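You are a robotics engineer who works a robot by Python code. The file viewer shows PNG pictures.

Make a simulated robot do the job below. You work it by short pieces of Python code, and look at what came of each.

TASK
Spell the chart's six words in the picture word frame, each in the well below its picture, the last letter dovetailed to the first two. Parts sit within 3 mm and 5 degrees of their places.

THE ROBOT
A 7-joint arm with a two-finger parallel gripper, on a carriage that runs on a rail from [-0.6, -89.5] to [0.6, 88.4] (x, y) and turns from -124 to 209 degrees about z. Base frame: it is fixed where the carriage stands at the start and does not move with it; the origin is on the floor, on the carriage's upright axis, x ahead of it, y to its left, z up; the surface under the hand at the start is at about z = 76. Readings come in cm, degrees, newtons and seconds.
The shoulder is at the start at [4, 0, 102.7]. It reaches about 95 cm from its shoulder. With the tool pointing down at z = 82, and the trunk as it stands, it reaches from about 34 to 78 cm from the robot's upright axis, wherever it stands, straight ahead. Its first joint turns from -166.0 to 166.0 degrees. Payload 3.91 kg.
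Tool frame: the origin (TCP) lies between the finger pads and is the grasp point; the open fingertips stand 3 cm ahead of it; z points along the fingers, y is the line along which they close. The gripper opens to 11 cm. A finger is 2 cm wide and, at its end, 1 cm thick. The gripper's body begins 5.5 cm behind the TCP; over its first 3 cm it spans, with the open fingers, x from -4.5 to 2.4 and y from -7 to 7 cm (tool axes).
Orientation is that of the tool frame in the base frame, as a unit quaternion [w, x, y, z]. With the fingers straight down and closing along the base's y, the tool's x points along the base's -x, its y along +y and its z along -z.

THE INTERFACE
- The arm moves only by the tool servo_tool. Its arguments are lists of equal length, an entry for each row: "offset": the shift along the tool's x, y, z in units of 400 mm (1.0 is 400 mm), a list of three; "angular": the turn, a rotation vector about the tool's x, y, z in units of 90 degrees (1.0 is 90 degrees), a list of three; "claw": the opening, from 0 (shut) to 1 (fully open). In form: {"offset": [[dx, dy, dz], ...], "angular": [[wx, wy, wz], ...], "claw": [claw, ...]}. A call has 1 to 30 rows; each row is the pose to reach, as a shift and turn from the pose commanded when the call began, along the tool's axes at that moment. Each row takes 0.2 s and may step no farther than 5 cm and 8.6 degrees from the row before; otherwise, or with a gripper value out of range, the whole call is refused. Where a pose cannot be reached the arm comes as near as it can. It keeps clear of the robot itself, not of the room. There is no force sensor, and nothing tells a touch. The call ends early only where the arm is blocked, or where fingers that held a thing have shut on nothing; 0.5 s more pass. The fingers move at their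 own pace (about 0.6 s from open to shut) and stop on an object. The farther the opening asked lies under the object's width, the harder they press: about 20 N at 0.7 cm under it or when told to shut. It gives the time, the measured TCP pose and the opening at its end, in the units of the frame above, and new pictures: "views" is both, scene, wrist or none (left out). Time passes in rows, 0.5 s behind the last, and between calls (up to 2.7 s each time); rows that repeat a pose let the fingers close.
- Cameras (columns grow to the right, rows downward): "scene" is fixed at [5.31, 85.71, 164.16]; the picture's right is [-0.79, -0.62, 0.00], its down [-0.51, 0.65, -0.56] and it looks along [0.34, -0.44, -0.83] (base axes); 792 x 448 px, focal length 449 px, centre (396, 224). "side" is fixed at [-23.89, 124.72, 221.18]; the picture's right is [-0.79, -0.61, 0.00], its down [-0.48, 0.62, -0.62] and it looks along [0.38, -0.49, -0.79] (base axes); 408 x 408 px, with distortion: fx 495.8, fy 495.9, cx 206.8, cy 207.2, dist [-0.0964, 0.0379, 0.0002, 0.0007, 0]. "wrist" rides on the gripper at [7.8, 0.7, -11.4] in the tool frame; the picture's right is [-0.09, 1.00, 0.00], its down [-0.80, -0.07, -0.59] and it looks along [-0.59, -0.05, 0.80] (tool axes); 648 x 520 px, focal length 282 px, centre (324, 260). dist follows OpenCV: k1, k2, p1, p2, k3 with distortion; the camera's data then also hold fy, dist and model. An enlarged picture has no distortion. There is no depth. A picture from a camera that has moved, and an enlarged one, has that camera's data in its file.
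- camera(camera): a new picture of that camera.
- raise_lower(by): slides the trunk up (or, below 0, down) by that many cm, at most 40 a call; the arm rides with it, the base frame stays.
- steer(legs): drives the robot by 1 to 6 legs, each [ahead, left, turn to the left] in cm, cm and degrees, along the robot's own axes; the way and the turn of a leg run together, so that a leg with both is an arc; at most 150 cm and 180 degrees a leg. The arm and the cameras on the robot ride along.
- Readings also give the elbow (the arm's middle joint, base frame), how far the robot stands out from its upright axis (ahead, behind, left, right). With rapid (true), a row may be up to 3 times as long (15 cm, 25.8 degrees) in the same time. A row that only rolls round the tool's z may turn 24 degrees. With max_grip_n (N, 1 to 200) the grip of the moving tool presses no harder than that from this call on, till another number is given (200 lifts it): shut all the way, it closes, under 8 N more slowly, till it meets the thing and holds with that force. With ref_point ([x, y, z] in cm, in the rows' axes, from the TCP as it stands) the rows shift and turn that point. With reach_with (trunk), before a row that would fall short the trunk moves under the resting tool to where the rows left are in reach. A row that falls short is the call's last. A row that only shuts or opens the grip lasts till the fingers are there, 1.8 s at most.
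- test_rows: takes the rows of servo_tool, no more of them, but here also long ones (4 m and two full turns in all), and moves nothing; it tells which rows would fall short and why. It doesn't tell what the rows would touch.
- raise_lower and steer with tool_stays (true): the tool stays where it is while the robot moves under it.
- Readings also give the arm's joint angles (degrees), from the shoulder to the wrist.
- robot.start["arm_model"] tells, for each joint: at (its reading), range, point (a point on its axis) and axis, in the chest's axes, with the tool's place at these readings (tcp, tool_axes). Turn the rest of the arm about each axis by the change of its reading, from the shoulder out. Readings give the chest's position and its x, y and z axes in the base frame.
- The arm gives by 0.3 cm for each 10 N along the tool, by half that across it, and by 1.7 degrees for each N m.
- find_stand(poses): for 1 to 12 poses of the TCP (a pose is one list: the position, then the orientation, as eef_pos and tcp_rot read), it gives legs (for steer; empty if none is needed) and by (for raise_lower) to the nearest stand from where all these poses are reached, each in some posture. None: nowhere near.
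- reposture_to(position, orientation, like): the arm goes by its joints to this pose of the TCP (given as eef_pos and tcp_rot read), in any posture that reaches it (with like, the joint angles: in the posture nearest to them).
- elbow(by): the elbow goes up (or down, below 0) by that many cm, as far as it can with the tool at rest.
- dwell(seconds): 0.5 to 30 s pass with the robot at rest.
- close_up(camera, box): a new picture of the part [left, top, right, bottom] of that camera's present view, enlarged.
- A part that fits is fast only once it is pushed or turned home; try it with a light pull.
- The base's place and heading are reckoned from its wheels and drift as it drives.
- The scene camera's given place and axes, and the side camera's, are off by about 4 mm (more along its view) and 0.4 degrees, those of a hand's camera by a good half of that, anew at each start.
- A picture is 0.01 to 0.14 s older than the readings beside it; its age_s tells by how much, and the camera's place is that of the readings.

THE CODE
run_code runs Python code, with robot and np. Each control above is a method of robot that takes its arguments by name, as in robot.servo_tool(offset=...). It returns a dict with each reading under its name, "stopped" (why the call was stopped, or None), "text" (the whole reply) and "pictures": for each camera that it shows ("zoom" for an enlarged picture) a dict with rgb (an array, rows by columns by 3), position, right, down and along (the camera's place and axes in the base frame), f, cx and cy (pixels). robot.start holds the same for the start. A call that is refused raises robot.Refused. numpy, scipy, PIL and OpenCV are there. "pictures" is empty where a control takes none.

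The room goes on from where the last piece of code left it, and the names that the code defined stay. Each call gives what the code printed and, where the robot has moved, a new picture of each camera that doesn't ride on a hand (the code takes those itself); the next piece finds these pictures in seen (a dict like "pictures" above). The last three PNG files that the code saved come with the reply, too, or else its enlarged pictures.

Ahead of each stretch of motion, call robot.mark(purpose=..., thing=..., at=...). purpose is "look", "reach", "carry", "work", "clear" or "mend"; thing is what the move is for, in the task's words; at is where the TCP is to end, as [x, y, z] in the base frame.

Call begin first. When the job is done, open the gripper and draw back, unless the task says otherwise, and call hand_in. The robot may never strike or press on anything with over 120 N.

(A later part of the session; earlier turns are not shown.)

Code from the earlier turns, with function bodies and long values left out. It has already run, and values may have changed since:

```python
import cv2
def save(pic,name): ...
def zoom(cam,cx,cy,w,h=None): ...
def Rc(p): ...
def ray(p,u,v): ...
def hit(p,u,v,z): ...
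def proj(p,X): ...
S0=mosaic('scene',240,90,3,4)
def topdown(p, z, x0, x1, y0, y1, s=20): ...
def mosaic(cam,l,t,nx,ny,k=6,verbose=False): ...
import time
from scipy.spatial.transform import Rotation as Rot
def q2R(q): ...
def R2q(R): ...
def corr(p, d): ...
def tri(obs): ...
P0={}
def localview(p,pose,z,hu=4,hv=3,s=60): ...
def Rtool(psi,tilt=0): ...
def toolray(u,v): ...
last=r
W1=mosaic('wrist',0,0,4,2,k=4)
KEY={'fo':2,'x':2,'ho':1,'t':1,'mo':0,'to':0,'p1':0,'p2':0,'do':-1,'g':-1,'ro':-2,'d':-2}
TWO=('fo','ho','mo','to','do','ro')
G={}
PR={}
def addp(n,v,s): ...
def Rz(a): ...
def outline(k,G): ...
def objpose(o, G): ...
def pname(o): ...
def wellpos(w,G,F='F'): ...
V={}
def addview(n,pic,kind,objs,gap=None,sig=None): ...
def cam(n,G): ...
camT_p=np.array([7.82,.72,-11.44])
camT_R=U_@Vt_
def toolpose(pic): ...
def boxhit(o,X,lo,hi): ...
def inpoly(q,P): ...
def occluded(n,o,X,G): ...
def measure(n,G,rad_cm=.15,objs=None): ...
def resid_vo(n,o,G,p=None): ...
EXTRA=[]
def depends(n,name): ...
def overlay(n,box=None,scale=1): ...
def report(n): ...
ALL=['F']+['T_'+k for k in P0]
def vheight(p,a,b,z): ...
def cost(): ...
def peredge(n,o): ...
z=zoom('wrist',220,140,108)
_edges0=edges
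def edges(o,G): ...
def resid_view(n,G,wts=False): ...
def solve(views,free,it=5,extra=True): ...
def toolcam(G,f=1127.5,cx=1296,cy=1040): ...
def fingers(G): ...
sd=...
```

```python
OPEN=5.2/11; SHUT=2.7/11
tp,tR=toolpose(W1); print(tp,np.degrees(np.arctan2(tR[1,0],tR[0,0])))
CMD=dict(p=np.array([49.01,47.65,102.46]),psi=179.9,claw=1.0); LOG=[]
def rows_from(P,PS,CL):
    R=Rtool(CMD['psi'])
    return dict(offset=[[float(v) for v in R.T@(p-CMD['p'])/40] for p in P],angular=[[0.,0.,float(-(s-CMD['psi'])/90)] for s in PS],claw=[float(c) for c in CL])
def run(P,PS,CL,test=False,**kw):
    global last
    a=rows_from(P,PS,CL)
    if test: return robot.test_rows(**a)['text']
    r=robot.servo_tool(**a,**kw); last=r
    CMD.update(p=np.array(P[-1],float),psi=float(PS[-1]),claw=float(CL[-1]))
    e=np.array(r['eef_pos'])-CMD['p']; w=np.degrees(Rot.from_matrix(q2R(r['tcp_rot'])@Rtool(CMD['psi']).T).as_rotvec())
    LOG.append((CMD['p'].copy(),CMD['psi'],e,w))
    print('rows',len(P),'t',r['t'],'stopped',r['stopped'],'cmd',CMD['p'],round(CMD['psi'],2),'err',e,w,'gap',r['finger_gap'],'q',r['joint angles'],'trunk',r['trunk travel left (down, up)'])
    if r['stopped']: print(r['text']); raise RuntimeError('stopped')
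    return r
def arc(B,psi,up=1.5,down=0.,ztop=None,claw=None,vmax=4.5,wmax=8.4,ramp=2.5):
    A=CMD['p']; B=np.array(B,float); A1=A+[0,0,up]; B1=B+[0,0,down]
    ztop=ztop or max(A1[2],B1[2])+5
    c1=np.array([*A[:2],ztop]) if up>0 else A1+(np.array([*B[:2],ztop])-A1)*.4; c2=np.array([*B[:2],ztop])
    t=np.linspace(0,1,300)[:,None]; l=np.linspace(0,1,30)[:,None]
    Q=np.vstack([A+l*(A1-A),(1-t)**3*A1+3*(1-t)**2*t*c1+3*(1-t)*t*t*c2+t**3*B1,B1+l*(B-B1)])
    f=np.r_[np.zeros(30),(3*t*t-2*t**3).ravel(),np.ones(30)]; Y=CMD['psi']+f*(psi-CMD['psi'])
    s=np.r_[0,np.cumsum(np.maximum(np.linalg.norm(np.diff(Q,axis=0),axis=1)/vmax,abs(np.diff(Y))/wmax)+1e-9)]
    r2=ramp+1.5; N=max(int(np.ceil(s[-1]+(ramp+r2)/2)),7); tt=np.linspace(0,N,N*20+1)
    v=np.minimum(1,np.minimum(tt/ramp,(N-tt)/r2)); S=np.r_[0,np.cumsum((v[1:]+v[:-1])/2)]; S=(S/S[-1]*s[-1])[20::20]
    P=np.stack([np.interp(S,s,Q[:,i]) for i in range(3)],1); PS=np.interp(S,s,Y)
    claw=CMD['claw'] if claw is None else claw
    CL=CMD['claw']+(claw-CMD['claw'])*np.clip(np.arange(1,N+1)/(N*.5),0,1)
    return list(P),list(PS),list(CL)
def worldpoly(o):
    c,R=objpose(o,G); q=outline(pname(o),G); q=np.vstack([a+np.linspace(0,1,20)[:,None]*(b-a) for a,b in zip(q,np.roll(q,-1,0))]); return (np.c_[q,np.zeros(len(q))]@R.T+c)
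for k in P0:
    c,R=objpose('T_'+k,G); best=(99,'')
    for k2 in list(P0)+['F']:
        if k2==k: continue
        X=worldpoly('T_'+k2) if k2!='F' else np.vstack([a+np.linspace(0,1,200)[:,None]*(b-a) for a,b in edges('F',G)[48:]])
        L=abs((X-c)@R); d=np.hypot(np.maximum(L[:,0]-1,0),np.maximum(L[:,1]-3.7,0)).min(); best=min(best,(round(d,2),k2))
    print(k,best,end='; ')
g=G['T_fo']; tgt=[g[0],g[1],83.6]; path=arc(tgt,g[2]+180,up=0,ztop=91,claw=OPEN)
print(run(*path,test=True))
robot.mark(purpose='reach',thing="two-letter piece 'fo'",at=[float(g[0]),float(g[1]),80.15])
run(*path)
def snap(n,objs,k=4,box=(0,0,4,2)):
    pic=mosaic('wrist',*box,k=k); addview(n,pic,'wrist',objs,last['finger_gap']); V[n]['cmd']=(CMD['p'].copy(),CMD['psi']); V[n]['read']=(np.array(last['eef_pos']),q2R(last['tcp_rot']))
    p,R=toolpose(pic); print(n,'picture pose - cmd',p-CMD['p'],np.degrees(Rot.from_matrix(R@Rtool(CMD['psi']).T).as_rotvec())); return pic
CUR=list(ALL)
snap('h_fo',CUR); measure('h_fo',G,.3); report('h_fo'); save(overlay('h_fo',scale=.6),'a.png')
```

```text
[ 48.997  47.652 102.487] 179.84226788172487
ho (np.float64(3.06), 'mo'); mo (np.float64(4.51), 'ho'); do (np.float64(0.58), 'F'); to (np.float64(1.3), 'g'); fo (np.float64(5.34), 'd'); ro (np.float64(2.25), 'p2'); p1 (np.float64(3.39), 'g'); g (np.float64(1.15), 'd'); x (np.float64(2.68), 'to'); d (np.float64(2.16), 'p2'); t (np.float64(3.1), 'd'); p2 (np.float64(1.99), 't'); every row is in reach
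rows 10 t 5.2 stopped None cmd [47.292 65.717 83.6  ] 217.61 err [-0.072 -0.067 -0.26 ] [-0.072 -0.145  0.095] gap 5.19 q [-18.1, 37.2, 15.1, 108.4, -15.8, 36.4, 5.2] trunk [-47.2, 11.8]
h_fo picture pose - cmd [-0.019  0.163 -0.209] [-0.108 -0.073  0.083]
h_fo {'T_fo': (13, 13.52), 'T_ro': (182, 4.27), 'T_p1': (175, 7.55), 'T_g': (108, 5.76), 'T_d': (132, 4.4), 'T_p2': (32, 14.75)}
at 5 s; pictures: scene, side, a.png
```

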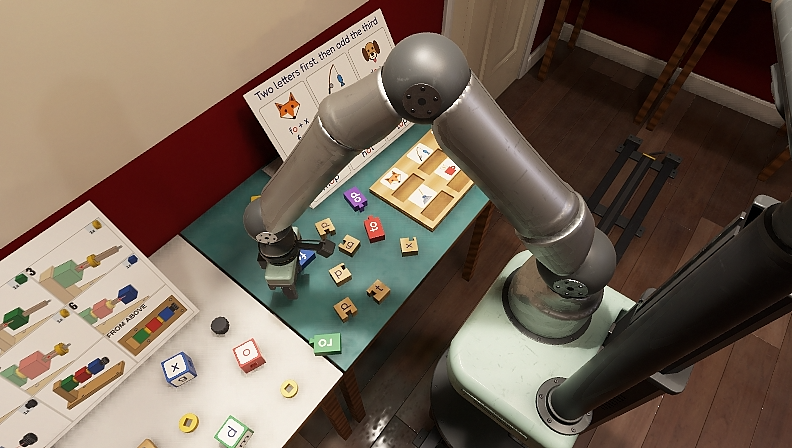

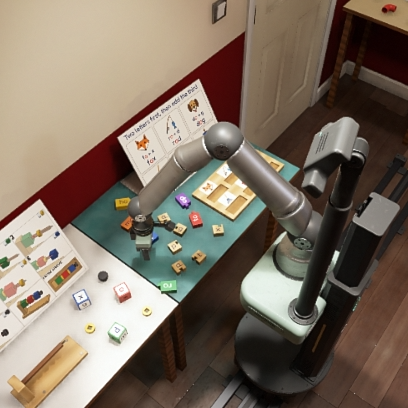

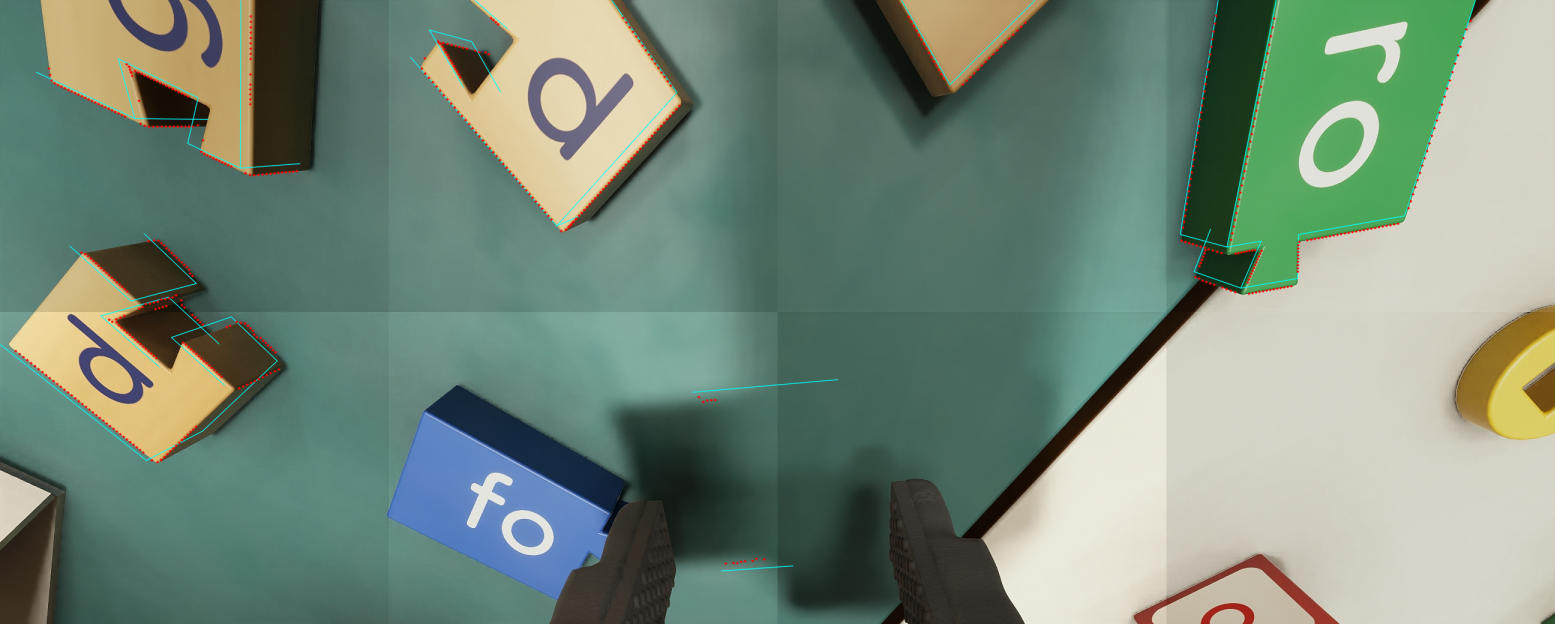

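```python
print(np.array(path[0])); print(last['text'])
p=cam('h_fo',G); zt_=G['zt'][0]+G['H'][0]
X=np.array([hit(p,u/.6,v/.6,zt_) for u,v in [(424,412),(387,516),(609,516)]]); print(X)
u=X[2]-X[0]; print((X[1]+X[2])/2,np.degrees(np.arctan2(u[1],u[0])))
save(zoom('scene',300,265,150),'a.png'); save(zoom('side',160,245,110),'b.png'); save(robot.camera(camera='wrist')['pictures']['wrist'],'c.png')
```

```text
[[ 48.945  48.332 102.027]
 [ 48.751  50.373 100.72 ]
 [ 48.448  53.565  98.59 ]
 [ 48.137  56.828  96.209]
 [ 47.848  59.864  93.66 ]
 [ 47.593  62.547  90.871]
 [ 47.404  64.536  87.954]
 [ 47.316  65.459  85.604]
 [ 47.294  65.7    84.106]
 [ 47.292  65.717  83.6  ]]
t: 5.2
eef_pos: [47.22, 65.65, 83.34]
tcp_rot: [0.001, -0.323, 0.946, -0.001]
finger_gap: 5.19
joint angles: [-18.1, 37.2, 15.1, 108.4, -15.8, 36.4, 5.2]
elbow: [28.46, 50.08, 130.68]
joints allow a turn about the tool's z of: [230.0, -210.0]
trunk travel left (down, up): [-47.2, 11.8]
robot x, y, heading: [-0.11, 41.27, -0.0]
stands out: [52.8, 20.9, 68.4, 151.8]
chest position: [0.39, 41.14, 102.82]
chest axes: [[1.0, -0.0016, 0.0], [0.0016, 1.0, 0.0], [0.0, 0.0, 1.0]]
[[50.393 57.322 78.053]
 [53.862 57.264 78.053]
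 [50.547 62.409 78.053]]
[52.205 59.836 78.053] 88.26594079794447
at 5 s; pictures: a.png, b.png, c.png
```

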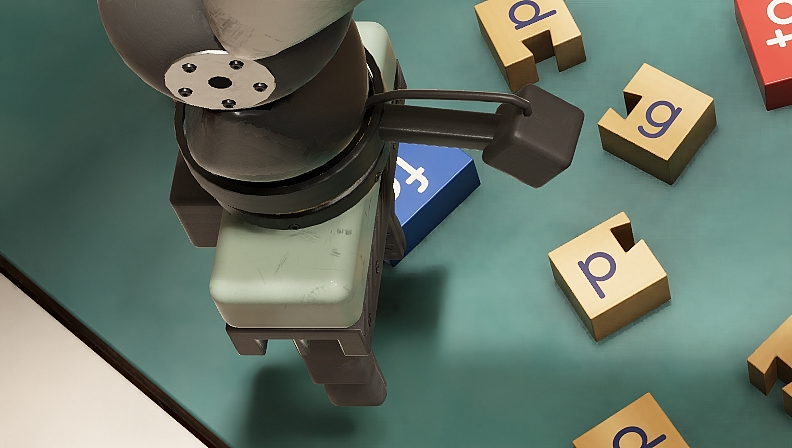

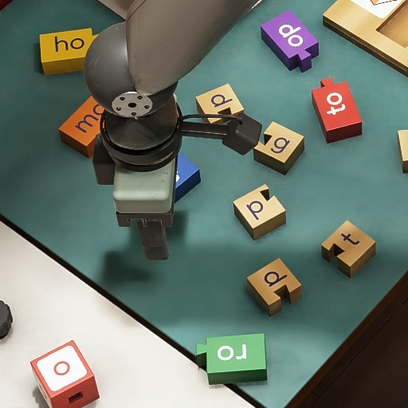

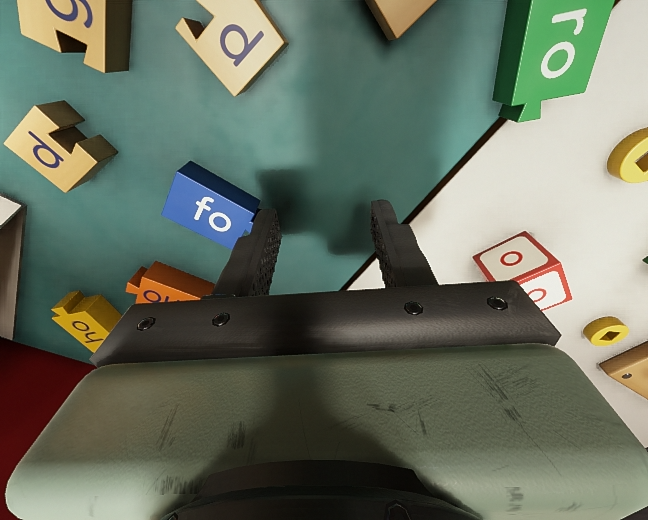

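```python
def fuse(pic,pos,Rr):
    p,R=toolpose(pic); Rm=Rot.from_matrix([R,Rr]).mean().as_matrix()
    pic['position']=(np.array(pic['position'])+pos+Rm@camT_p)/2; pic['right'],pic['down'],pic['along']=camT_R@Rm.T
VS=np.array([.06,.06,.06,.0013,.0013,.0013])
fuse(V['h_fo']['pic'],*V['h_fo']['read']); fuse(V['W1']['pic'],np.array([49.03,47.6,102.48]),q2R([.001,0,1,.001]))
for n in('h_fo','W1'): PR['v_'+n]=(np.zeros(6),VS)
def snap(n,objs,k=4,box=(0,0,4,2)):
    pic=mosaic('wrist',*box,k=k); fuse(pic,np.array(last['eef_pos']),q2R(last['tcp_rot']))
    addview(n,pic,'wrist',objs,last['finger_gap'],list(VS)); V[n]['cmd']=(CMD['p'].copy(),CMD['psi']); V[n]['sg']=2.0; return pic
V['h_fo']['sg']=2.0
addp('T_fo_2',[52.2,59.7,88.5],[1,1,5]); CUR[CUR.index('T_fo')]='T_fo_2'; V['h_fo']['objs']=list(CUR); V['h_fo']['obs']={}
for rad in(.4,.25,.12):
    measure('h_fo',G,rad); solve(['h_fo'],['v_h_fo','T_fo_2'],4,False)
sd=solve(list(V),list(G),4)
def show(fs):
    for f in fs: print(f,G[f],sd.get(f))
show(['zt','H','A','B','F','Fd','he','v_W1','v_h_fo','T_fo_2']); report('h_fo')
def actual(n):
    p,R=toolpose(corr(V[n]['pic'],G['v_'+n])); c,psi=V[n]['cmd']; return p-c,np.degrees(Rot.from_matrix(R@Rtool(psi).T).as_rotvec())
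print(actual('h_fo'))
def clearance(o,du=0):
    c,R=objpose(o,G); best=(99,'')
    for o2 in CUR:
        if o2==o: continue
        X=worldpoly(o2) if o2[0]!='F' else np.vstack([a+np.linspace(0,1,200)[:,None]*(b-a) for a,b in edges(o2,G)[48:]])
        L=abs((X-c)@R-[du,0,0]); best=min(best,(round(float(np.hypot(np.maximum(L[:,0]-1,0),np.maximum(L[:,1]-3.7,0)).min()),2),o2))
    return best
print(clearance('T_fo_2')); save(overlay('h_fo',scale=.6),'a.png')
```

```text
zt [75.747] [0.166]
H [2.151] [0.012]
A [5.173 3.565 0.378 0.592 0.901] [0.017 0.012 0.008 0.008 0.006]
B [3.587 3.587 0.47  0.681 0.91 ] [0.012 0.012 0.006 0.006 0.005]
F [ 40.67   18.612 -90.453] [0.111 0.125 0.124]
Fd [ 9.06   3.819 10.83   8.825  1.745  6.028  4.624  4.427] [0.029 0.013 0.035 0.028 0.016 0.02  0.015 0.014]
he [ 0.044  0.063  0.147  0.003 -0.006 -0.002] [0.028 0.052 0.126 0.001 0.002 0.002]
v_W1 [ 0.001 -0.006  0.029  0.    -0.     0.   ] [0.049 0.05  0.05  0.001 0.001 0.001]
v_h_fo [ 0.011  0.007 -0.028 -0.    -0.    -0.001] [0.049 0.047 0.053 0.001 0.001 0.001]
T_fo_2 [52.27  59.702 89.026] [0.084 0.053 0.405]
h_fo {'T_fo_2': (149, 0.3), 'T_ro': (190, 0.62), 'T_p1': (286, 0.63), 'T_g': (186, 1.03), 'T_d': (203, 0.34), 'T_p2': (62, 0.27)}
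(array([-0.053,  0.053, -0.204]), array([-0.112, -0.139,  0.114]))
(3.71, 'T_d')
at 5 s; pictures: a.png
```

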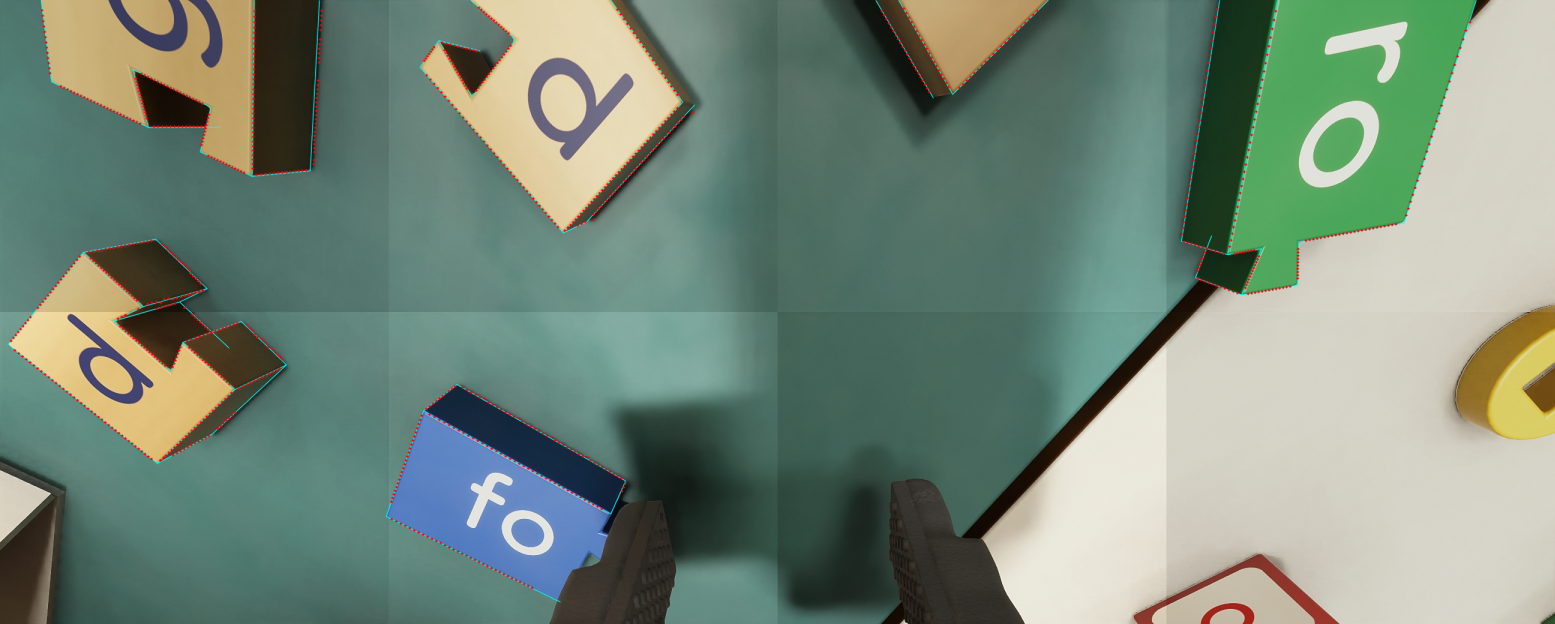

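```python
BIAS=np.array([-.05,.05,-.18])
def graspz(): return G['zt'][0]+1.2+G['tip'][1]
def near(a,ref): return a+360*round((ref-a)/360)
def label(k): return ("two-letter piece '%s'"%k) if k in TWO else ("last letter '%s'"%k[0])
def hover_pick(o,psi_ref,du=0,up=1.5,ztop=None,purpose='reach',tag=''):
    k=pname(o); c,R=objpose(o,G); c=c+R@[du,0,0]; psi=G[o][2]+180*round((psi_ref-G[o][2])/180)
    path=arc(np.array([c[0],c[1],graspz()+2.6])-BIAS,psi,up=up,ztop=ztop,claw=OPEN)
    t=run(*path,test=True); assert 'every row' in t,t
    robot.mark(purpose=purpose,thing=label(k),at=[float(c[0]),float(c[1]),float(graspz())]); run(*path)
    n='h_'+k+tag; snap(n,CUR); fitview(n); return n
def fitview(n,free=(),rads=(.35,.2,.12)):
    for rad in rads:
        measure(n,G,rad); s=solve([n],['v_'+n]+list(free),4,False)
    report(n); print('actual-cmd',actual(n)); return s
n=hover_pick('T_fo_2',269,up=0,ztop=84,tag='2'); save(overlay(n,scale=.6),'a.png')
sd=solve(list(V),list(G),3); show(['zt','H','A','B','F','Fd','he','tip','T_fo_2']); report(n); print(actual(n))
```

```text
rows 10 t 7.5 stopped None cmd [52.32  59.652 82.722] 269.03 err [-0.02  -0.092 -0.002] [-0.08   0.082  0.164] gap 5.19 q [-0.6, 42.4, 27.1, 104.2, -28.4, 40.3, -45.6] trunk [-47.2, 11.8]
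h_fo2 {'T_ho': (245, 1.3), 'T_mo': (257, 0.79), 'T_fo_2': (209, 0.88), 'T_p1': (139, 0.7), 'T_g': (169, 0.27), 'T_d': (258, 0.33), 'T_t': (66, 1.22), 'T_p2': (248, 0.34)}
actual-cmd (array([ 0.09 , -0.069, -0.068]), array([-0.092,  0.046,  0.242]))
zt [75.876] [0.127]
H [2.136] [0.01]
A [5.165 3.562 0.377 0.596 0.9  ] [0.014 0.011 0.006 0.006 0.005]
B [3.581 3.58  0.467 0.68  0.909] [0.01  0.01  0.004 0.005 0.004]
F [ 40.61  18.67 -90.47] [0.099 0.108 0.122]
Fd [ 9.042  3.811 10.808  8.806  1.733  6.016  4.614  4.417] [0.025 0.011 0.029 0.024 0.015 0.017 0.013 0.012]
he [ 0.041  0.074  0.093  0.003 -0.006 -0.002] [0.026 0.05  0.105 0.001 0.001 0.002]
tip [0.946 3.002 0.037] [0.016 0.076 0.032]
T_fo_2 [52.195 59.685 89.126] [0.05  0.046 0.192]
h_fo2 {'T_ho': (245, 1.04), 'T_mo': (257, 0.54), 'T_fo_2': (209, 0.71), 'T_p1': (139, 0.62), 'T_g': (169, 0.27), 'T_d': (258, 0.17), 'T_t': (66, 1.09), 'T_p2': (248, 0.26)}
(array([ 0.021, -0.055, -0.036]), array([-0.059,  0.062,  0.221]))
at 7 s; pictures: scene, side, a.png
```

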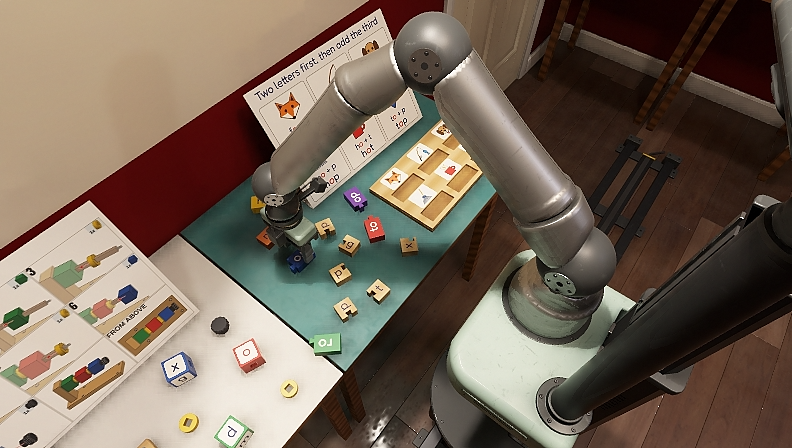

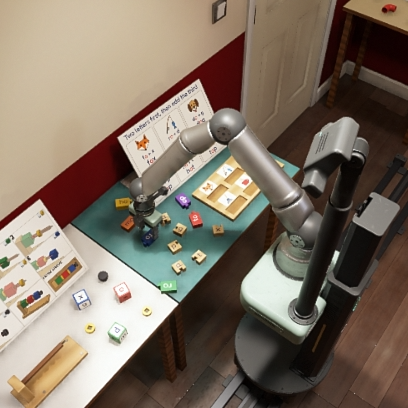

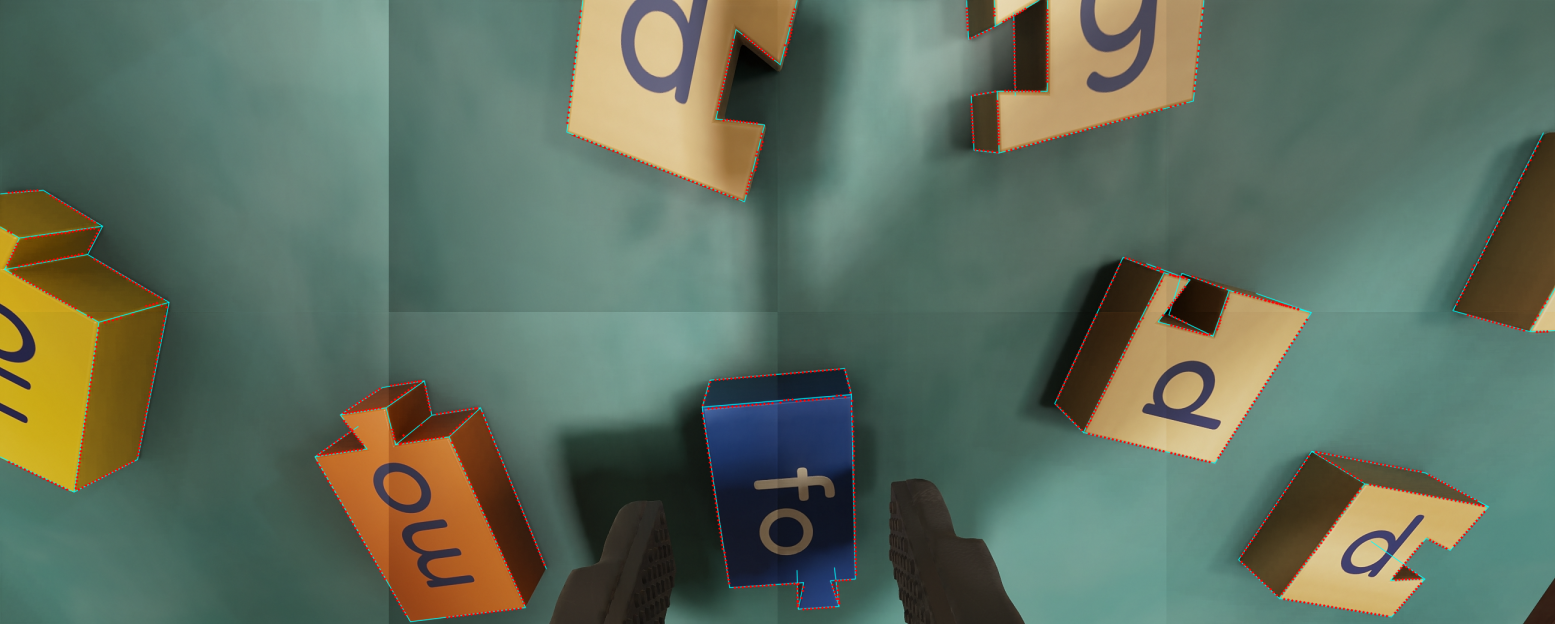

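```python
def grasp(o,n,du=0):
    k=pname(o); c,R=objpose(o,G); c=c+R@[du,0,0]; e,w=actual(n)
    B=np.array([c[0],c[1],graspz()])-e; psi=G[o][2]+180*round((CMD['psi']-G[o][2])/180)-w[2]; A=CMD['p']
    assert np.linalg.norm((B-A)[:2])<.7 and abs(psi-CMD['psi'])<4
    P=[A+(B-A)*[a,a,b] for a,b in[(.7,.25),(1,.65),(1,.92),(1,1),(1,1)]]
    run(P,[psi]*5,[OPEN]*4+[SHUT])
    m='g_'+k; a=G[o]; h='G_'+k; addp(h,[*a,c[2],0,0],[.3,.3,2,.02,.3,.3]); CUR.remove(o)
    snap(m,CUR+[h]); fitview(m,[h]); inhand(m,h); return m
def inhand(n,h):
    global HAND
    p,R=toolpose(corr(V[n]['pic'],G['v_'+n])); c,Ro=objpose(h,G); HAND=(R.T@(c-p),R.T@Ro)
    print('in hand',HAND[0],'yaw',round(float(np.degrees(np.arctan2(HAND[1][1,0],HAND[1][0,0]))),2),'tilt',np.degrees(HAND[1][:2,2]))
m=grasp('T_fo_2',n); print(G['G_fo'],G['T_fo_2']); save(overlay(m,scale=.6),'a.png')
```

```text
rows 5 t 9.0 stopped None cmd [52.173 59.74  80.114] 268.9 err [-0.023 -0.01   0.006] [ 0.     0.    -0.039] gap 3.5 q [-2.1, 45.0, 25.3, 104.4, -29.8, 37.3, -43.9] trunk [-47.2, 11.8]
g_fo {'T_ho': (80, 1.14), 'T_mo': (245, 0.74), 'T_p1': (155, 0.31), 'T_g': (145, 0.51), 'T_d': (296, 0.3), 'T_p2': (178, 0.52), 'G_fo': (109, 1.18)}
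actual-cmd (array([-0.044, -0.02 , -0.109]), array([ 0.056,  0.052, -0.065]))
in hand [-0.013 -0.004  1.977] yaw -179.75 tilt [-0.305  0.097]
[52.132 59.735 88.594 78.028 -0.251 -0.038] [52.195 59.685 89.126]
at 9 s; pictures: scene, side, a.png
```

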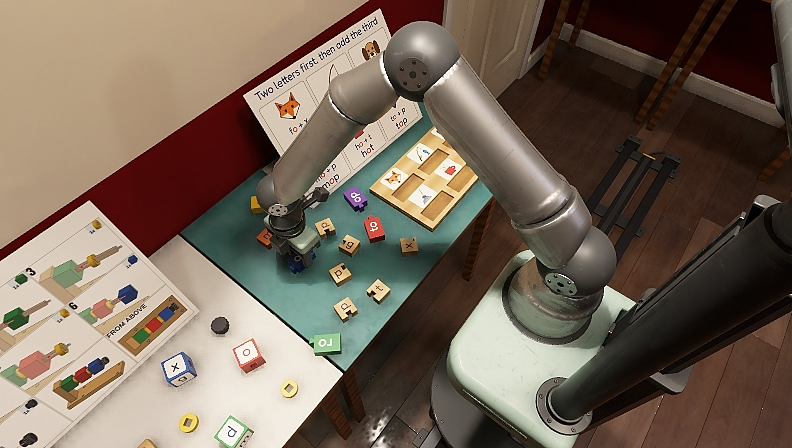

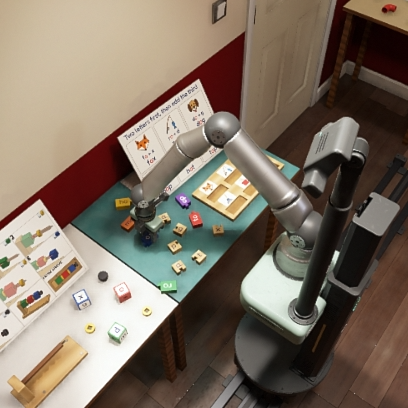

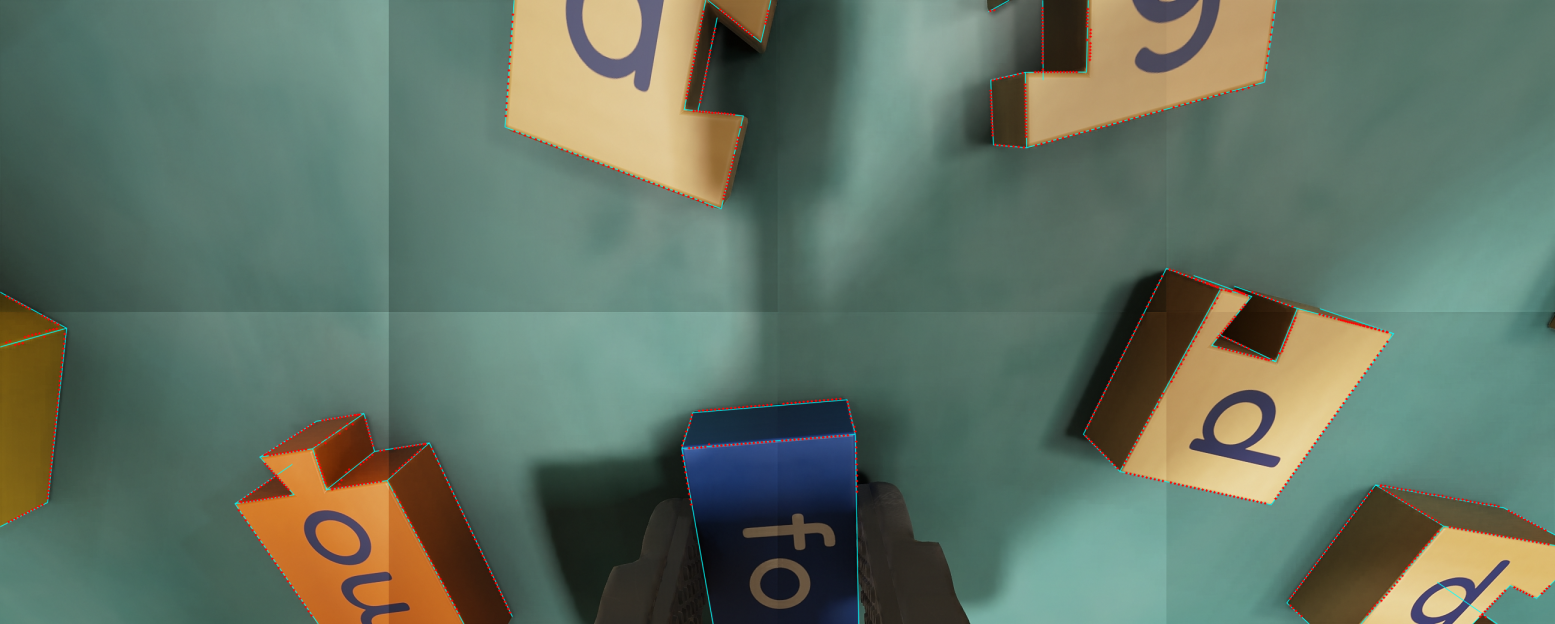

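```python
import inspect
def occluded(n,o,X,G):
    v=V[n]; C=np.array(cam(n,G)['position']); m=np.zeros(len(X),bool)
    for o2 in v['objs']:
        if o2[0]=='F': continue
        c,R=objpose(o2,G); q=outline(pname(o2),G); Xl=(X-c)@R; Cl=(C-c)@R; H=G['H'][0]
        if o2!=o:
            e=.15; a=(G['A'] if pname(o2) in TWO else G['B'])
            m|=boxhit(Cl,Xl,[-a[0]/2-e,-a[1]/2-e,-H-e],[a[0]/2+e,a[1]/2+e,e])
            if pname(o2) in TWO: m|=boxhit(Cl,Xl,[0,q[3,1]-e,-H-e],[q[3,0]+e,q[4,1]+e,e])
        else:
            low=Xl[:,2]<-.01; d=Cl-Xl; T=-Xl[:,2]/d[:,2]
            if low.any():
                for s in np.linspace(.04,1,14): m|=low&inpoly(q,(Xl+d*(T*s)[:,None])[:,:2])
            if o[0] in 'PS': m|=X[:,2]<G['zt'][0]+G['Fd'][4]+.15
    if v['kind']=='wrist':
        p,R=toolpose(corr(v['pic'],G['v_'+n])); Xl=(X-p)@R; Cl=(C-p)@R; g=v['gap']/2
        for s in(1,-1):
            for zz,th in((3.15,1.25),(1,1.9)):
                y=sorted([s*(g-.04),s*(g+th)]); m|=boxhit(Cl,Xl,[-1.15,y[0],-6],[1.15,y[1],zz])
        m|=boxhit(Cl,Xl,[-4.5,-7.2,-11],[2.45,7.2,-5.4])
    return m
_snap=snap
def snap(n,objs): return _snap(n,objs,4,(0,0,4,3))
BIAS=np.array([0,0,-.07]); WORD={'fo':'fox','x':'fox','ro':'rod','d':'rod','do':'dog','g':'dog','mo':'mop','p1':'mop','ho':'hot','t':'hot','to':'top','p2':'top'}
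FIRST={'fox':'fo','rod':'ro','dog':'do','mop':'mo','hot':'ho','top':'to'}; FR='F'
def seatz(): return G['zt'][0]+G['Fd'][4]-G['dep'][0]+G['H'][0]
G['dep'][0]=.75; PR['dep']=(np.array([.75]),np.array([.1]))
def goal(k):
    c=wellpos(WORD[k],G,FR); yaw=G[FR][2]; R=Rz(yaw)
    if k in TWO: c=c+R@[-1.83,0,0]
    else:
        a=G['P_'+FIRST[WORD[k]]]; ky=KEY[k]*G['key'][0]
        tab=np.array([a[0],a[1],c[2]])+Rz(a[2])@[2.6+.45,ky,0]
        l=R.T@(tab-c)+[1.8-.45,-ky,0]   # letter centre with no gap, centred on the tab
        u=l[0]+np.clip((2.7-l[0])/2,.03,.08); print('tab in well: u slack',round(2.7-l[0],3),'v',round(l[1],3),'yaw',round(a[2]-yaw,2)); c=c+R@[u,l[1]*.7,0]
    c[2]=seatz(); return c,yaw
def hover_place(k,psi_ref,ztop=None,up=2.4):
    c,yaw=goal(k); h=(G['dep'][0]+.5) if k in TWO else 2.2+.45
    hy=np.degrees(np.arctan2(HAND[1][1,0],HAND[1][0,0])); psi=near(yaw+hy,psi_ref)
    B=c-Rtool(psi)@HAND[0]
    path=arc(B+[0,0,h]-BIAS,psi,up=up,down=1.2 if k in TWO else .5,ztop=ztop or 88.5)
    chunks=[tuple(x[i:i+30] for x in path) for i in range(0,len(path[0]),30)]
    t=run(*chunks[0],test=True); assert 'every row' in t,t
    robot.mark(purpose='carry',thing=label(k)+' to the '+WORD[k]+' well',at=[float(v) for v in B])
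    for ch in chunks: run(*ch)
    return look_held(k,'a_'+k,'H_'+k)
def look_held(k,n,h):
    snap(n,CUR+[h])
    def init():
        p,R=toolpose(corr(V[n]['pic'],G['v_'+n])); c=p+R@HAND[0]; Ro=R@HAND[1]; yaw=np.degrees(np.arctan2(Ro[1,0],Ro[0,0])); w=np.degrees(Rot.from_matrix(Ro@Rz(yaw).T).as_rotvec())
        addp(h,[c[0],c[1],yaw,c[2],w[0],w[1]],[.2,.2,1,.04,.3,.3])
    init()
    for rad in(.35,.2): measure(n,G,rad,CUR); solve([n],['v_'+n],4,False)
    init(); fitview(n,[h],(.2,.12)); return n
def offset(k,h):
    c,yaw=goal(k); ct,R=objpose(h,G); Rf=Rz(yaw)
    top=Rf.T@(ct-c); bot=Rf.T@(ct+R@[0,0,-2.15]-c); print('offset from goal (u,v,z): top',top,'bottom',bot[:2],'yaw',round(G[h][2]-yaw,2),'tilt',G[h][4:]); return top,bot,G[h][2]-yaw
n=hover_place('fo',90); offset('fo','H_fo'); save(overlay(n,[0,0,2592,1250],.6),'a.png')
```

```text
rows 26 t 14.6 stopped None cmd [45.121 31.285 82.293] 89.78 err [ 0.069  0.055 -0.093] [-0.081  0.081  0.062] gap 3.5 q [2.4, 31.6, -12.9, 122.9, 14.8, 26.9, 63.5] trunk [-47.2, 11.8]
a_fo {'F': (318, 0.48), 'T_do': (153, 0.88), 'T_x': (181, 1.07), 'H_fo': (180, 0.81)}
actual-cmd (array([ 0.071,  0.086, -0.06 ]), array([-0.113, -0.041, -0.015]))
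offset from goal (u,v,z): top [-0.1    0.074  1.27 ] bottom [-0.12   0.069] yaw -0.03 tilt [0.555 0.118]
at 15 s; pictures: scene, side, a.png
```

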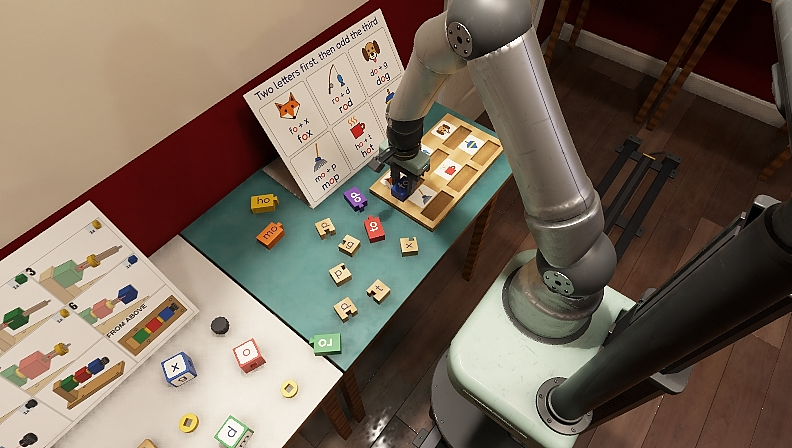

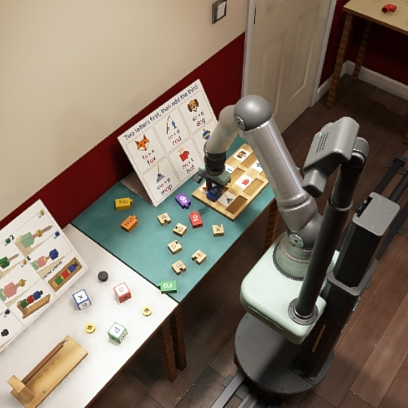

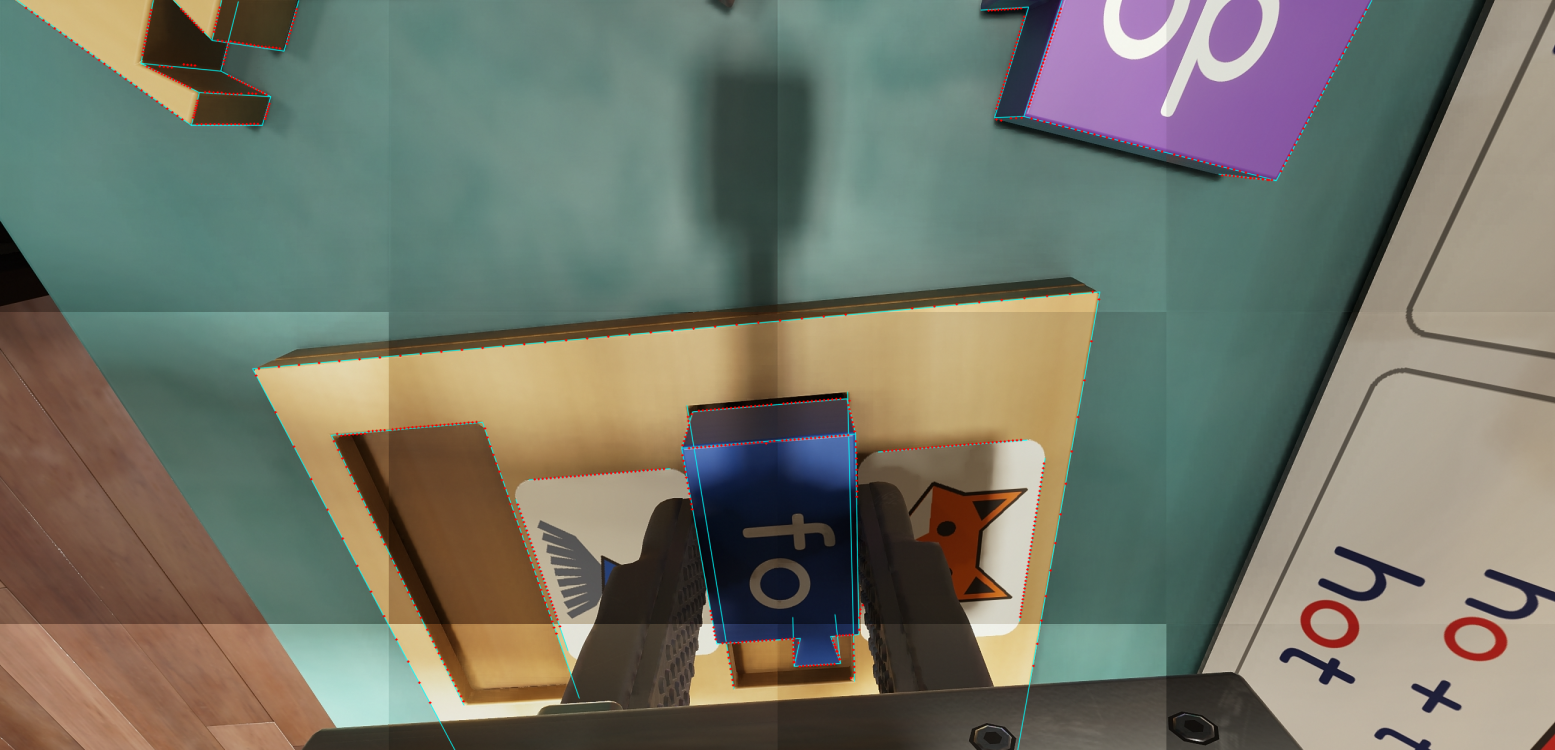

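```python
def refresh_priors():
    for f in G:
        if f[:2] in('G_','H_','S_'): pass
def gsolve(it=3):
    global sd
    # held pieces are left out of the joint calibration
    saved={n:V[n]['obs'] for n in V}
    for n in V: V[n]['obs']={o:x for o,x in saved[n].items() if o[0] in 'FTP'}
    try: sd=solve(list(V),[f for f in G if f[:2] not in('G_','H_','S_')],it)
    finally:
        for n in V: V[n]['obs']=saved[n]
def refit_held(k,n,h):
    g='G_'+k; mu,s=PR[g]; mu[3]=G['zt'][0]+G['H'][0]; solve(['g_'+k],['v_g_'+k,g],3,False); inhand('g_'+k,g)
    p,R=toolpose(corr(V[n]['pic'],G['v_'+n])); PR[h][0][3]=(p+R@HAND[0])[2]; solve([n],['v_'+n,h],3,False)
t0=time.time(); gsolve(); print(time.time()-t0); show(['zt','H','A','B','F','Fd','he','tip'])
refit_held('fo','a_fo','H_fo'); report('a_fo'); top,bot,dy=offset('fo','H_fo'); print(actual('a_fo'))
Rf=Rz(G['F'][2]); d=-Rf@[(top[0]+bot[0])/2,(top[1]+bot[1])/2,0]; A=CMD['p'].copy()
run([A+d+[0,0,-.2],A+d+[0,0,-.35]],[CMD['psi']-dy]*2,[SHUT]*2)
n=look_held('fo','b_fo','H_fo_b'); offset('fo','H_fo_b'); save(zoom('wrist',322,225,170),'a.png')
```

```text
1.6961438655853271
zt [75.932] [0.111]
H [2.139] [0.008]
A [5.165 3.565 0.381 0.599 0.901] [0.012 0.009 0.006 0.006 0.004]
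B [3.582 3.582 0.466 0.681 0.911] [0.008 0.008 0.004 0.004 0.003]
F [ 40.597  18.627 -90.46 ] [0.064 0.075 0.094]
Fd [ 9.047  3.812 10.814  8.81   1.736  6.02   4.616  4.42 ] [0.021 0.009 0.024 0.019 0.012 0.014 0.011 0.01 ]
he [ 0.033  0.076  0.025  0.003 -0.005 -0.002] [0.019 0.049 0.084 0.001 0.001 0.001]
tip [0.95  3.008 0.06 ] [0.015 0.076 0.024]
in hand [ 0.02  -0.003  1.926] yaw -179.76 tilt [-0.291  0.081]
a_fo {'F': (318, 0.39), 'T_do': (153, 0.75), 'T_x': (181, 0.97), 'H_fo': (180, 0.77)}
offset from goal (u,v,z): top [-0.1    0.073  1.27 ] bottom [-0.119  0.069] yaw -0.03 tilt [0.527 0.11 ]
(array([ 0.056,  0.016, -0.05 ]), array([-0.117, -0.032, -0.011]))
rows 2 t 15.4 stopped None cmd [45.049 31.176 81.943] 89.81 err [ 0.051 -0.016 -0.123] [-0.081  0.081  0.032] gap 3.5 q [2.7, 32.0, -12.6, 123.0, 15.0, 26.3, 63.1] trunk [-47.2, 11.8]
b_fo {'F': (312, 0.37), 'T_do': (142, 0.64), 'T_x': (165, 1.09), 'H_fo_b': (180, 0.81)}
actual-cmd (array([-0.008,  0.052, -0.091]), array([-0.101, -0.016,  0.013]))
offset from goal (u,v,z): top [-0.027 -0.062  0.879] bottom [-0.049 -0.066] yaw -0.02 tilt [0.584 0.097]
at 15 s; pictures: scene, side, a.png
```

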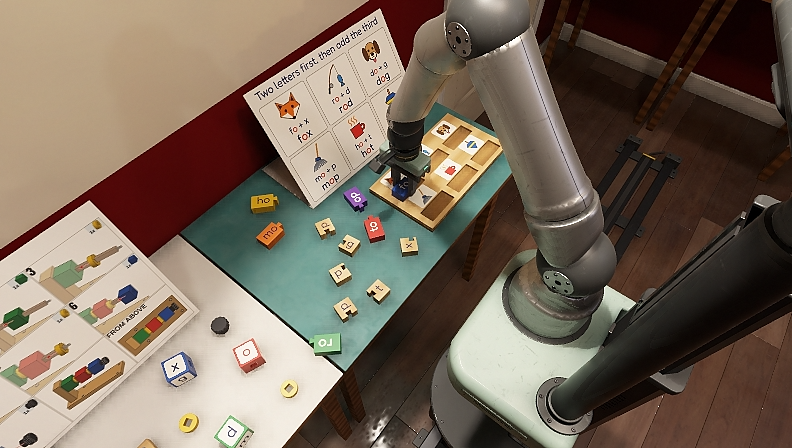

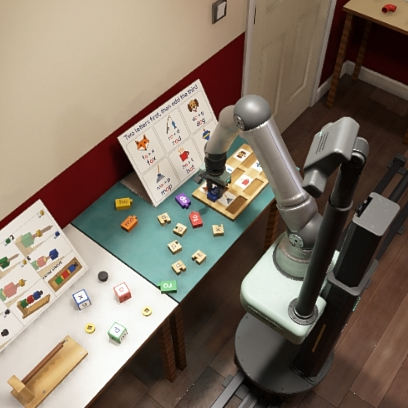

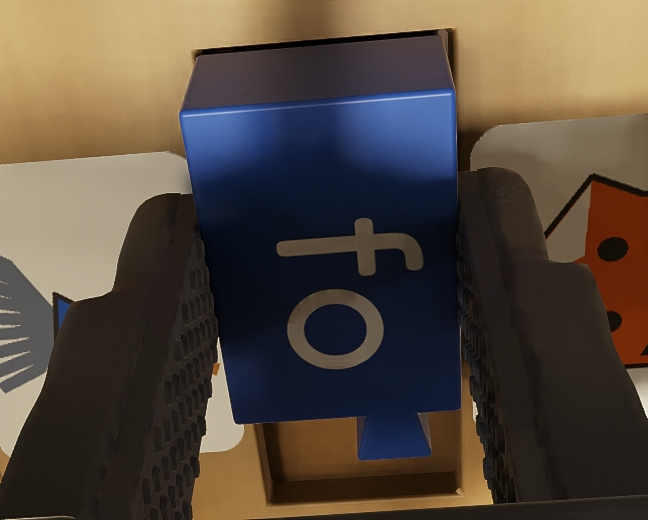

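```python
A=CMD['p'].copy(); d=Rf@[.04,.045,0]
run([A+d+[0,0,z] for z in(-.05,-.3,-.65,-.93)],[CMD['psi']]*4,[SHUT]*4)
n=look_held('fo','s_fo','S_fo'); offset('fo','S_fo'); inhand(n,'S_fo'); save(zoom('wrist',322,225,170),'a.png')
```

```text
rows 4 t 16.5 stopped None cmd [45.094 31.135 81.013] 89.81 err [-0.044 -0.005  0.067] [-0.081 -0.081  0.032] gap 3.5 q [3.3, 33.1, -12.1, 123.1, 15.5, 25.0, 62.6] trunk [-47.2, 11.8]
s_fo {'F': (353, 0.54), 'T_do': (177, 0.91), 'T_x': (152, 1.26), 'S_fo': (139, 0.68)}
actual-cmd (array([-0.064,  0.004,  0.003]), array([-0.142, -0.179, -0.024]))
offset from goal (u,v,z): top [ 0.066 -0.066  0.041] bottom [ 0.045 -0.065] yaw -0.04 tilt [ 0.54  -0.014]
in hand [0.036 0.001 1.917] yaw -179.72 tilt [-0.681  0.168]
at 16 s; pictures: scene, side, a.png
```

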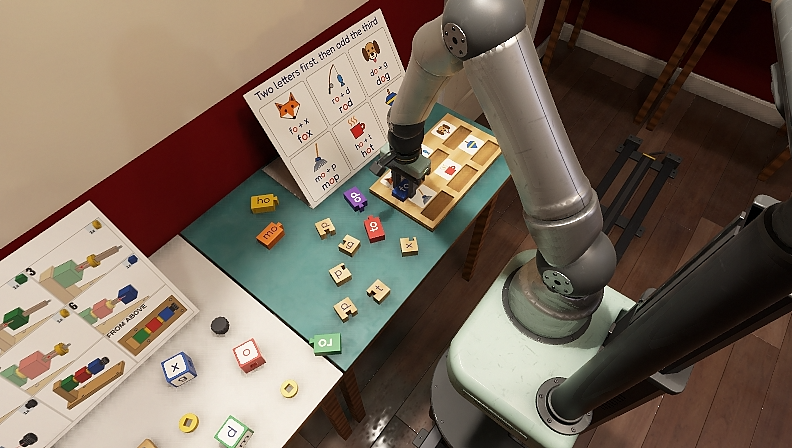

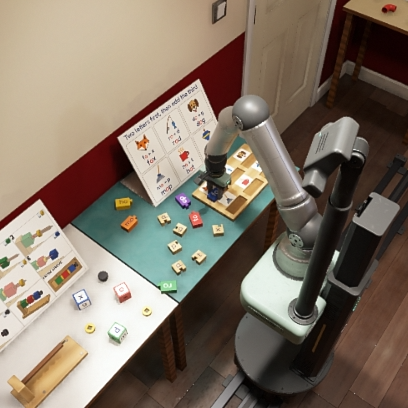

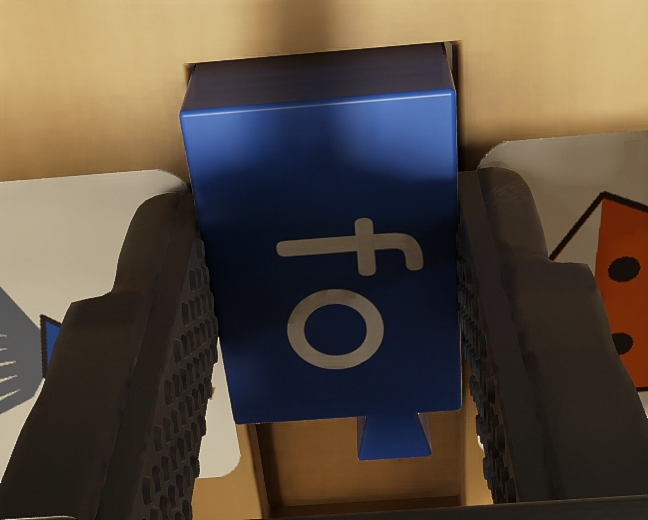

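```python
A=CMD['p'].copy(); d=Rf@[-.07,.04,.04]
run([A+d]*2,[CMD['psi']]*2,[SHUT]*2)
n=look_held('fo','s_fo','S_fo'); offset('fo','S_fo')
def release(k,h):
    robot.mark(purpose='clear',thing=label(k),at=[float(v) for v in CMD['p']])
    run([CMD['p']],[CMD['psi']],[OPEN])
    o='P_'+k; addp(o,G[h][:3],[.3,.3,2]); CUR.append(o); n='r_'+k; snap(n,CUR); fitview(n,[o],(.3,.15,.12)); placed(k); return n
def placed(k):
    a=G['P_'+k]; l=Rz(G[FR][2]).T@(np.array([a[0],a[1],0])-wellpos(WORD[k],G,FR)); print(k,'in well: u',round(l[0],3),'v',round(l[1],3),'yaw',round(a[2]-G[FR][2],2))
n=release('fo','S_fo'); save(zoom('wrist',322,225,170),'a.png')
```

```text
rows 2 t 16.9 stopped None cmd [45.135 31.205 81.053] 89.81 err [-0.065 -0.075  0.017] [-0.243  0.081  0.032] gap 3.5 q [3.1, 33.3, -12.3, 122.9, 15.4, 25.2, 62.8] trunk [-47.2, 11.8]
s_fo {'F': (354, 0.51), 'T_do': (176, 0.92), 'T_x': (149, 1.31), 'S_fo': (139, 0.46)}
actual-cmd (array([-0.094, -0.063, -0.042]), array([-0.225, -0.033, -0.032]))
offset from goal (u,v,z): top [ 0.058 -0.059  0.056] bottom [ 0.032 -0.066] yaw -0.06 tilt [0.677 0.173]
rows 1 t 17.5 stopped None cmd [45.135 31.205 81.053] 89.81 err [-0.065 -0.075 -0.153] [-0.162  0.162  0.032] gap 5.22 q [2.9, 33.3, -12.3, 122.9, 15.4, 25.3, 62.9] trunk [-47.2, 11.8]
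r_fo {'F': (371, 0.43), 'T_do': (181, 0.95), 'T_x': (155, 1.2), 'P_fo': (182, 1.18)}
actual-cmd (array([-0.052, -0.006, -0.082]), array([-0.283,  0.049, -0.045]))
fo in well: u -1.751 v -0.052 yaw -0.01
at 18 s; pictures: scene, side, a.png
```

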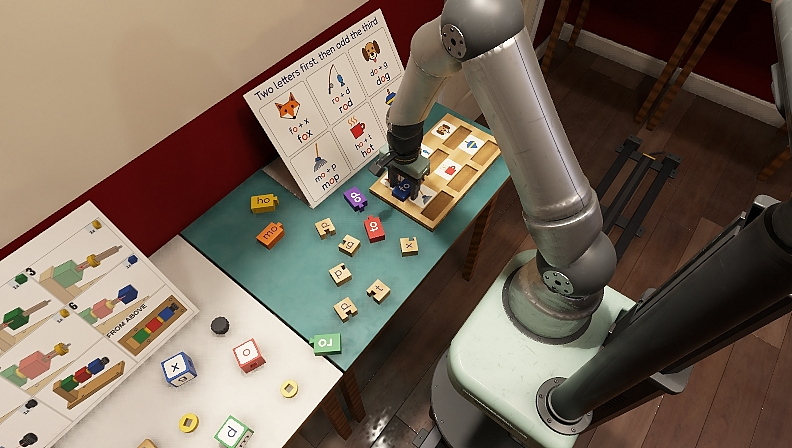

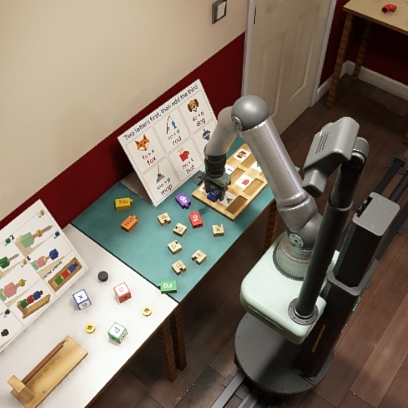

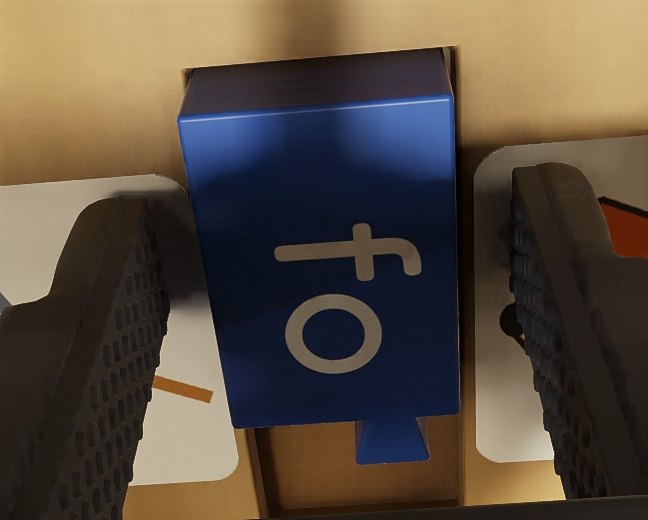

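```python
def check_still(n,o):
    r=np.median(abs(resid_vo(n,o,G))) if len(V[n]['obs'][o][0])>60 else 99
    assert r<2.5,('piece not where expected',r)
n=hover_pick('T_x',135,ztop=86.5); save(overlay(n,[0,0,2592,1250],.6),'a.png'); check_still(n,'T_x')
m=grasp('T_x',n); save(overlay(m,[700,500,1900,1250]),'b.png')
```

```text
rows 10 t 20.0 stopped None cmd [34.96  42.626 82.81 ] 135.45 err [-0.02  -0.006  0.08 ] [-0.043 -0.106 -0.223] gap 5.22 q [-5.5, 21.1, -2.7, 143.1, 3.7, 15.7, 44.0] trunk [-47.2, 11.8]
h_x {'F': (3, 0.41), 'T_to': (59, 0.7), 'T_p1': (144, 0.6), 'T_g': (202, 0.48), 'T_x': (182, 0.62), 'T_d': (230, 0.87), 'T_t': (73, 0.47)}
actual-cmd (array([-0.074,  0.072, -0.035]), array([ 0.08 , -0.165, -0.136]))
rows 5 t 21.4 stopped None cmd [35.034 42.554 80.176] 135.59 err [ 0.056  0.066 -0.066] [-0.087 -0.212  0.258] gap 3.55 q [-4.2, 26.0, -1.7, 142.9, 4.1, 11.0, 42.7] trunk [-47.2, 11.8]
g_x {'T_to': (69, 0.98), 'T_p1': (130, 0.78), 'T_g': (219, 0.84), 'T_d': (128, 1.57), 'T_t': (53, 0.42), 'G_x': (158, 0.61)}
actual-cmd (array([-0.042, -0.04 , -0.023]), array([ 0.123, -0.207,  0.178]))
in hand [0.121 0.001 2.063] yaw 0.42 tilt [0.175 0.36 ]
at 21 s; pictures: scene, side, a.png, b.png
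```

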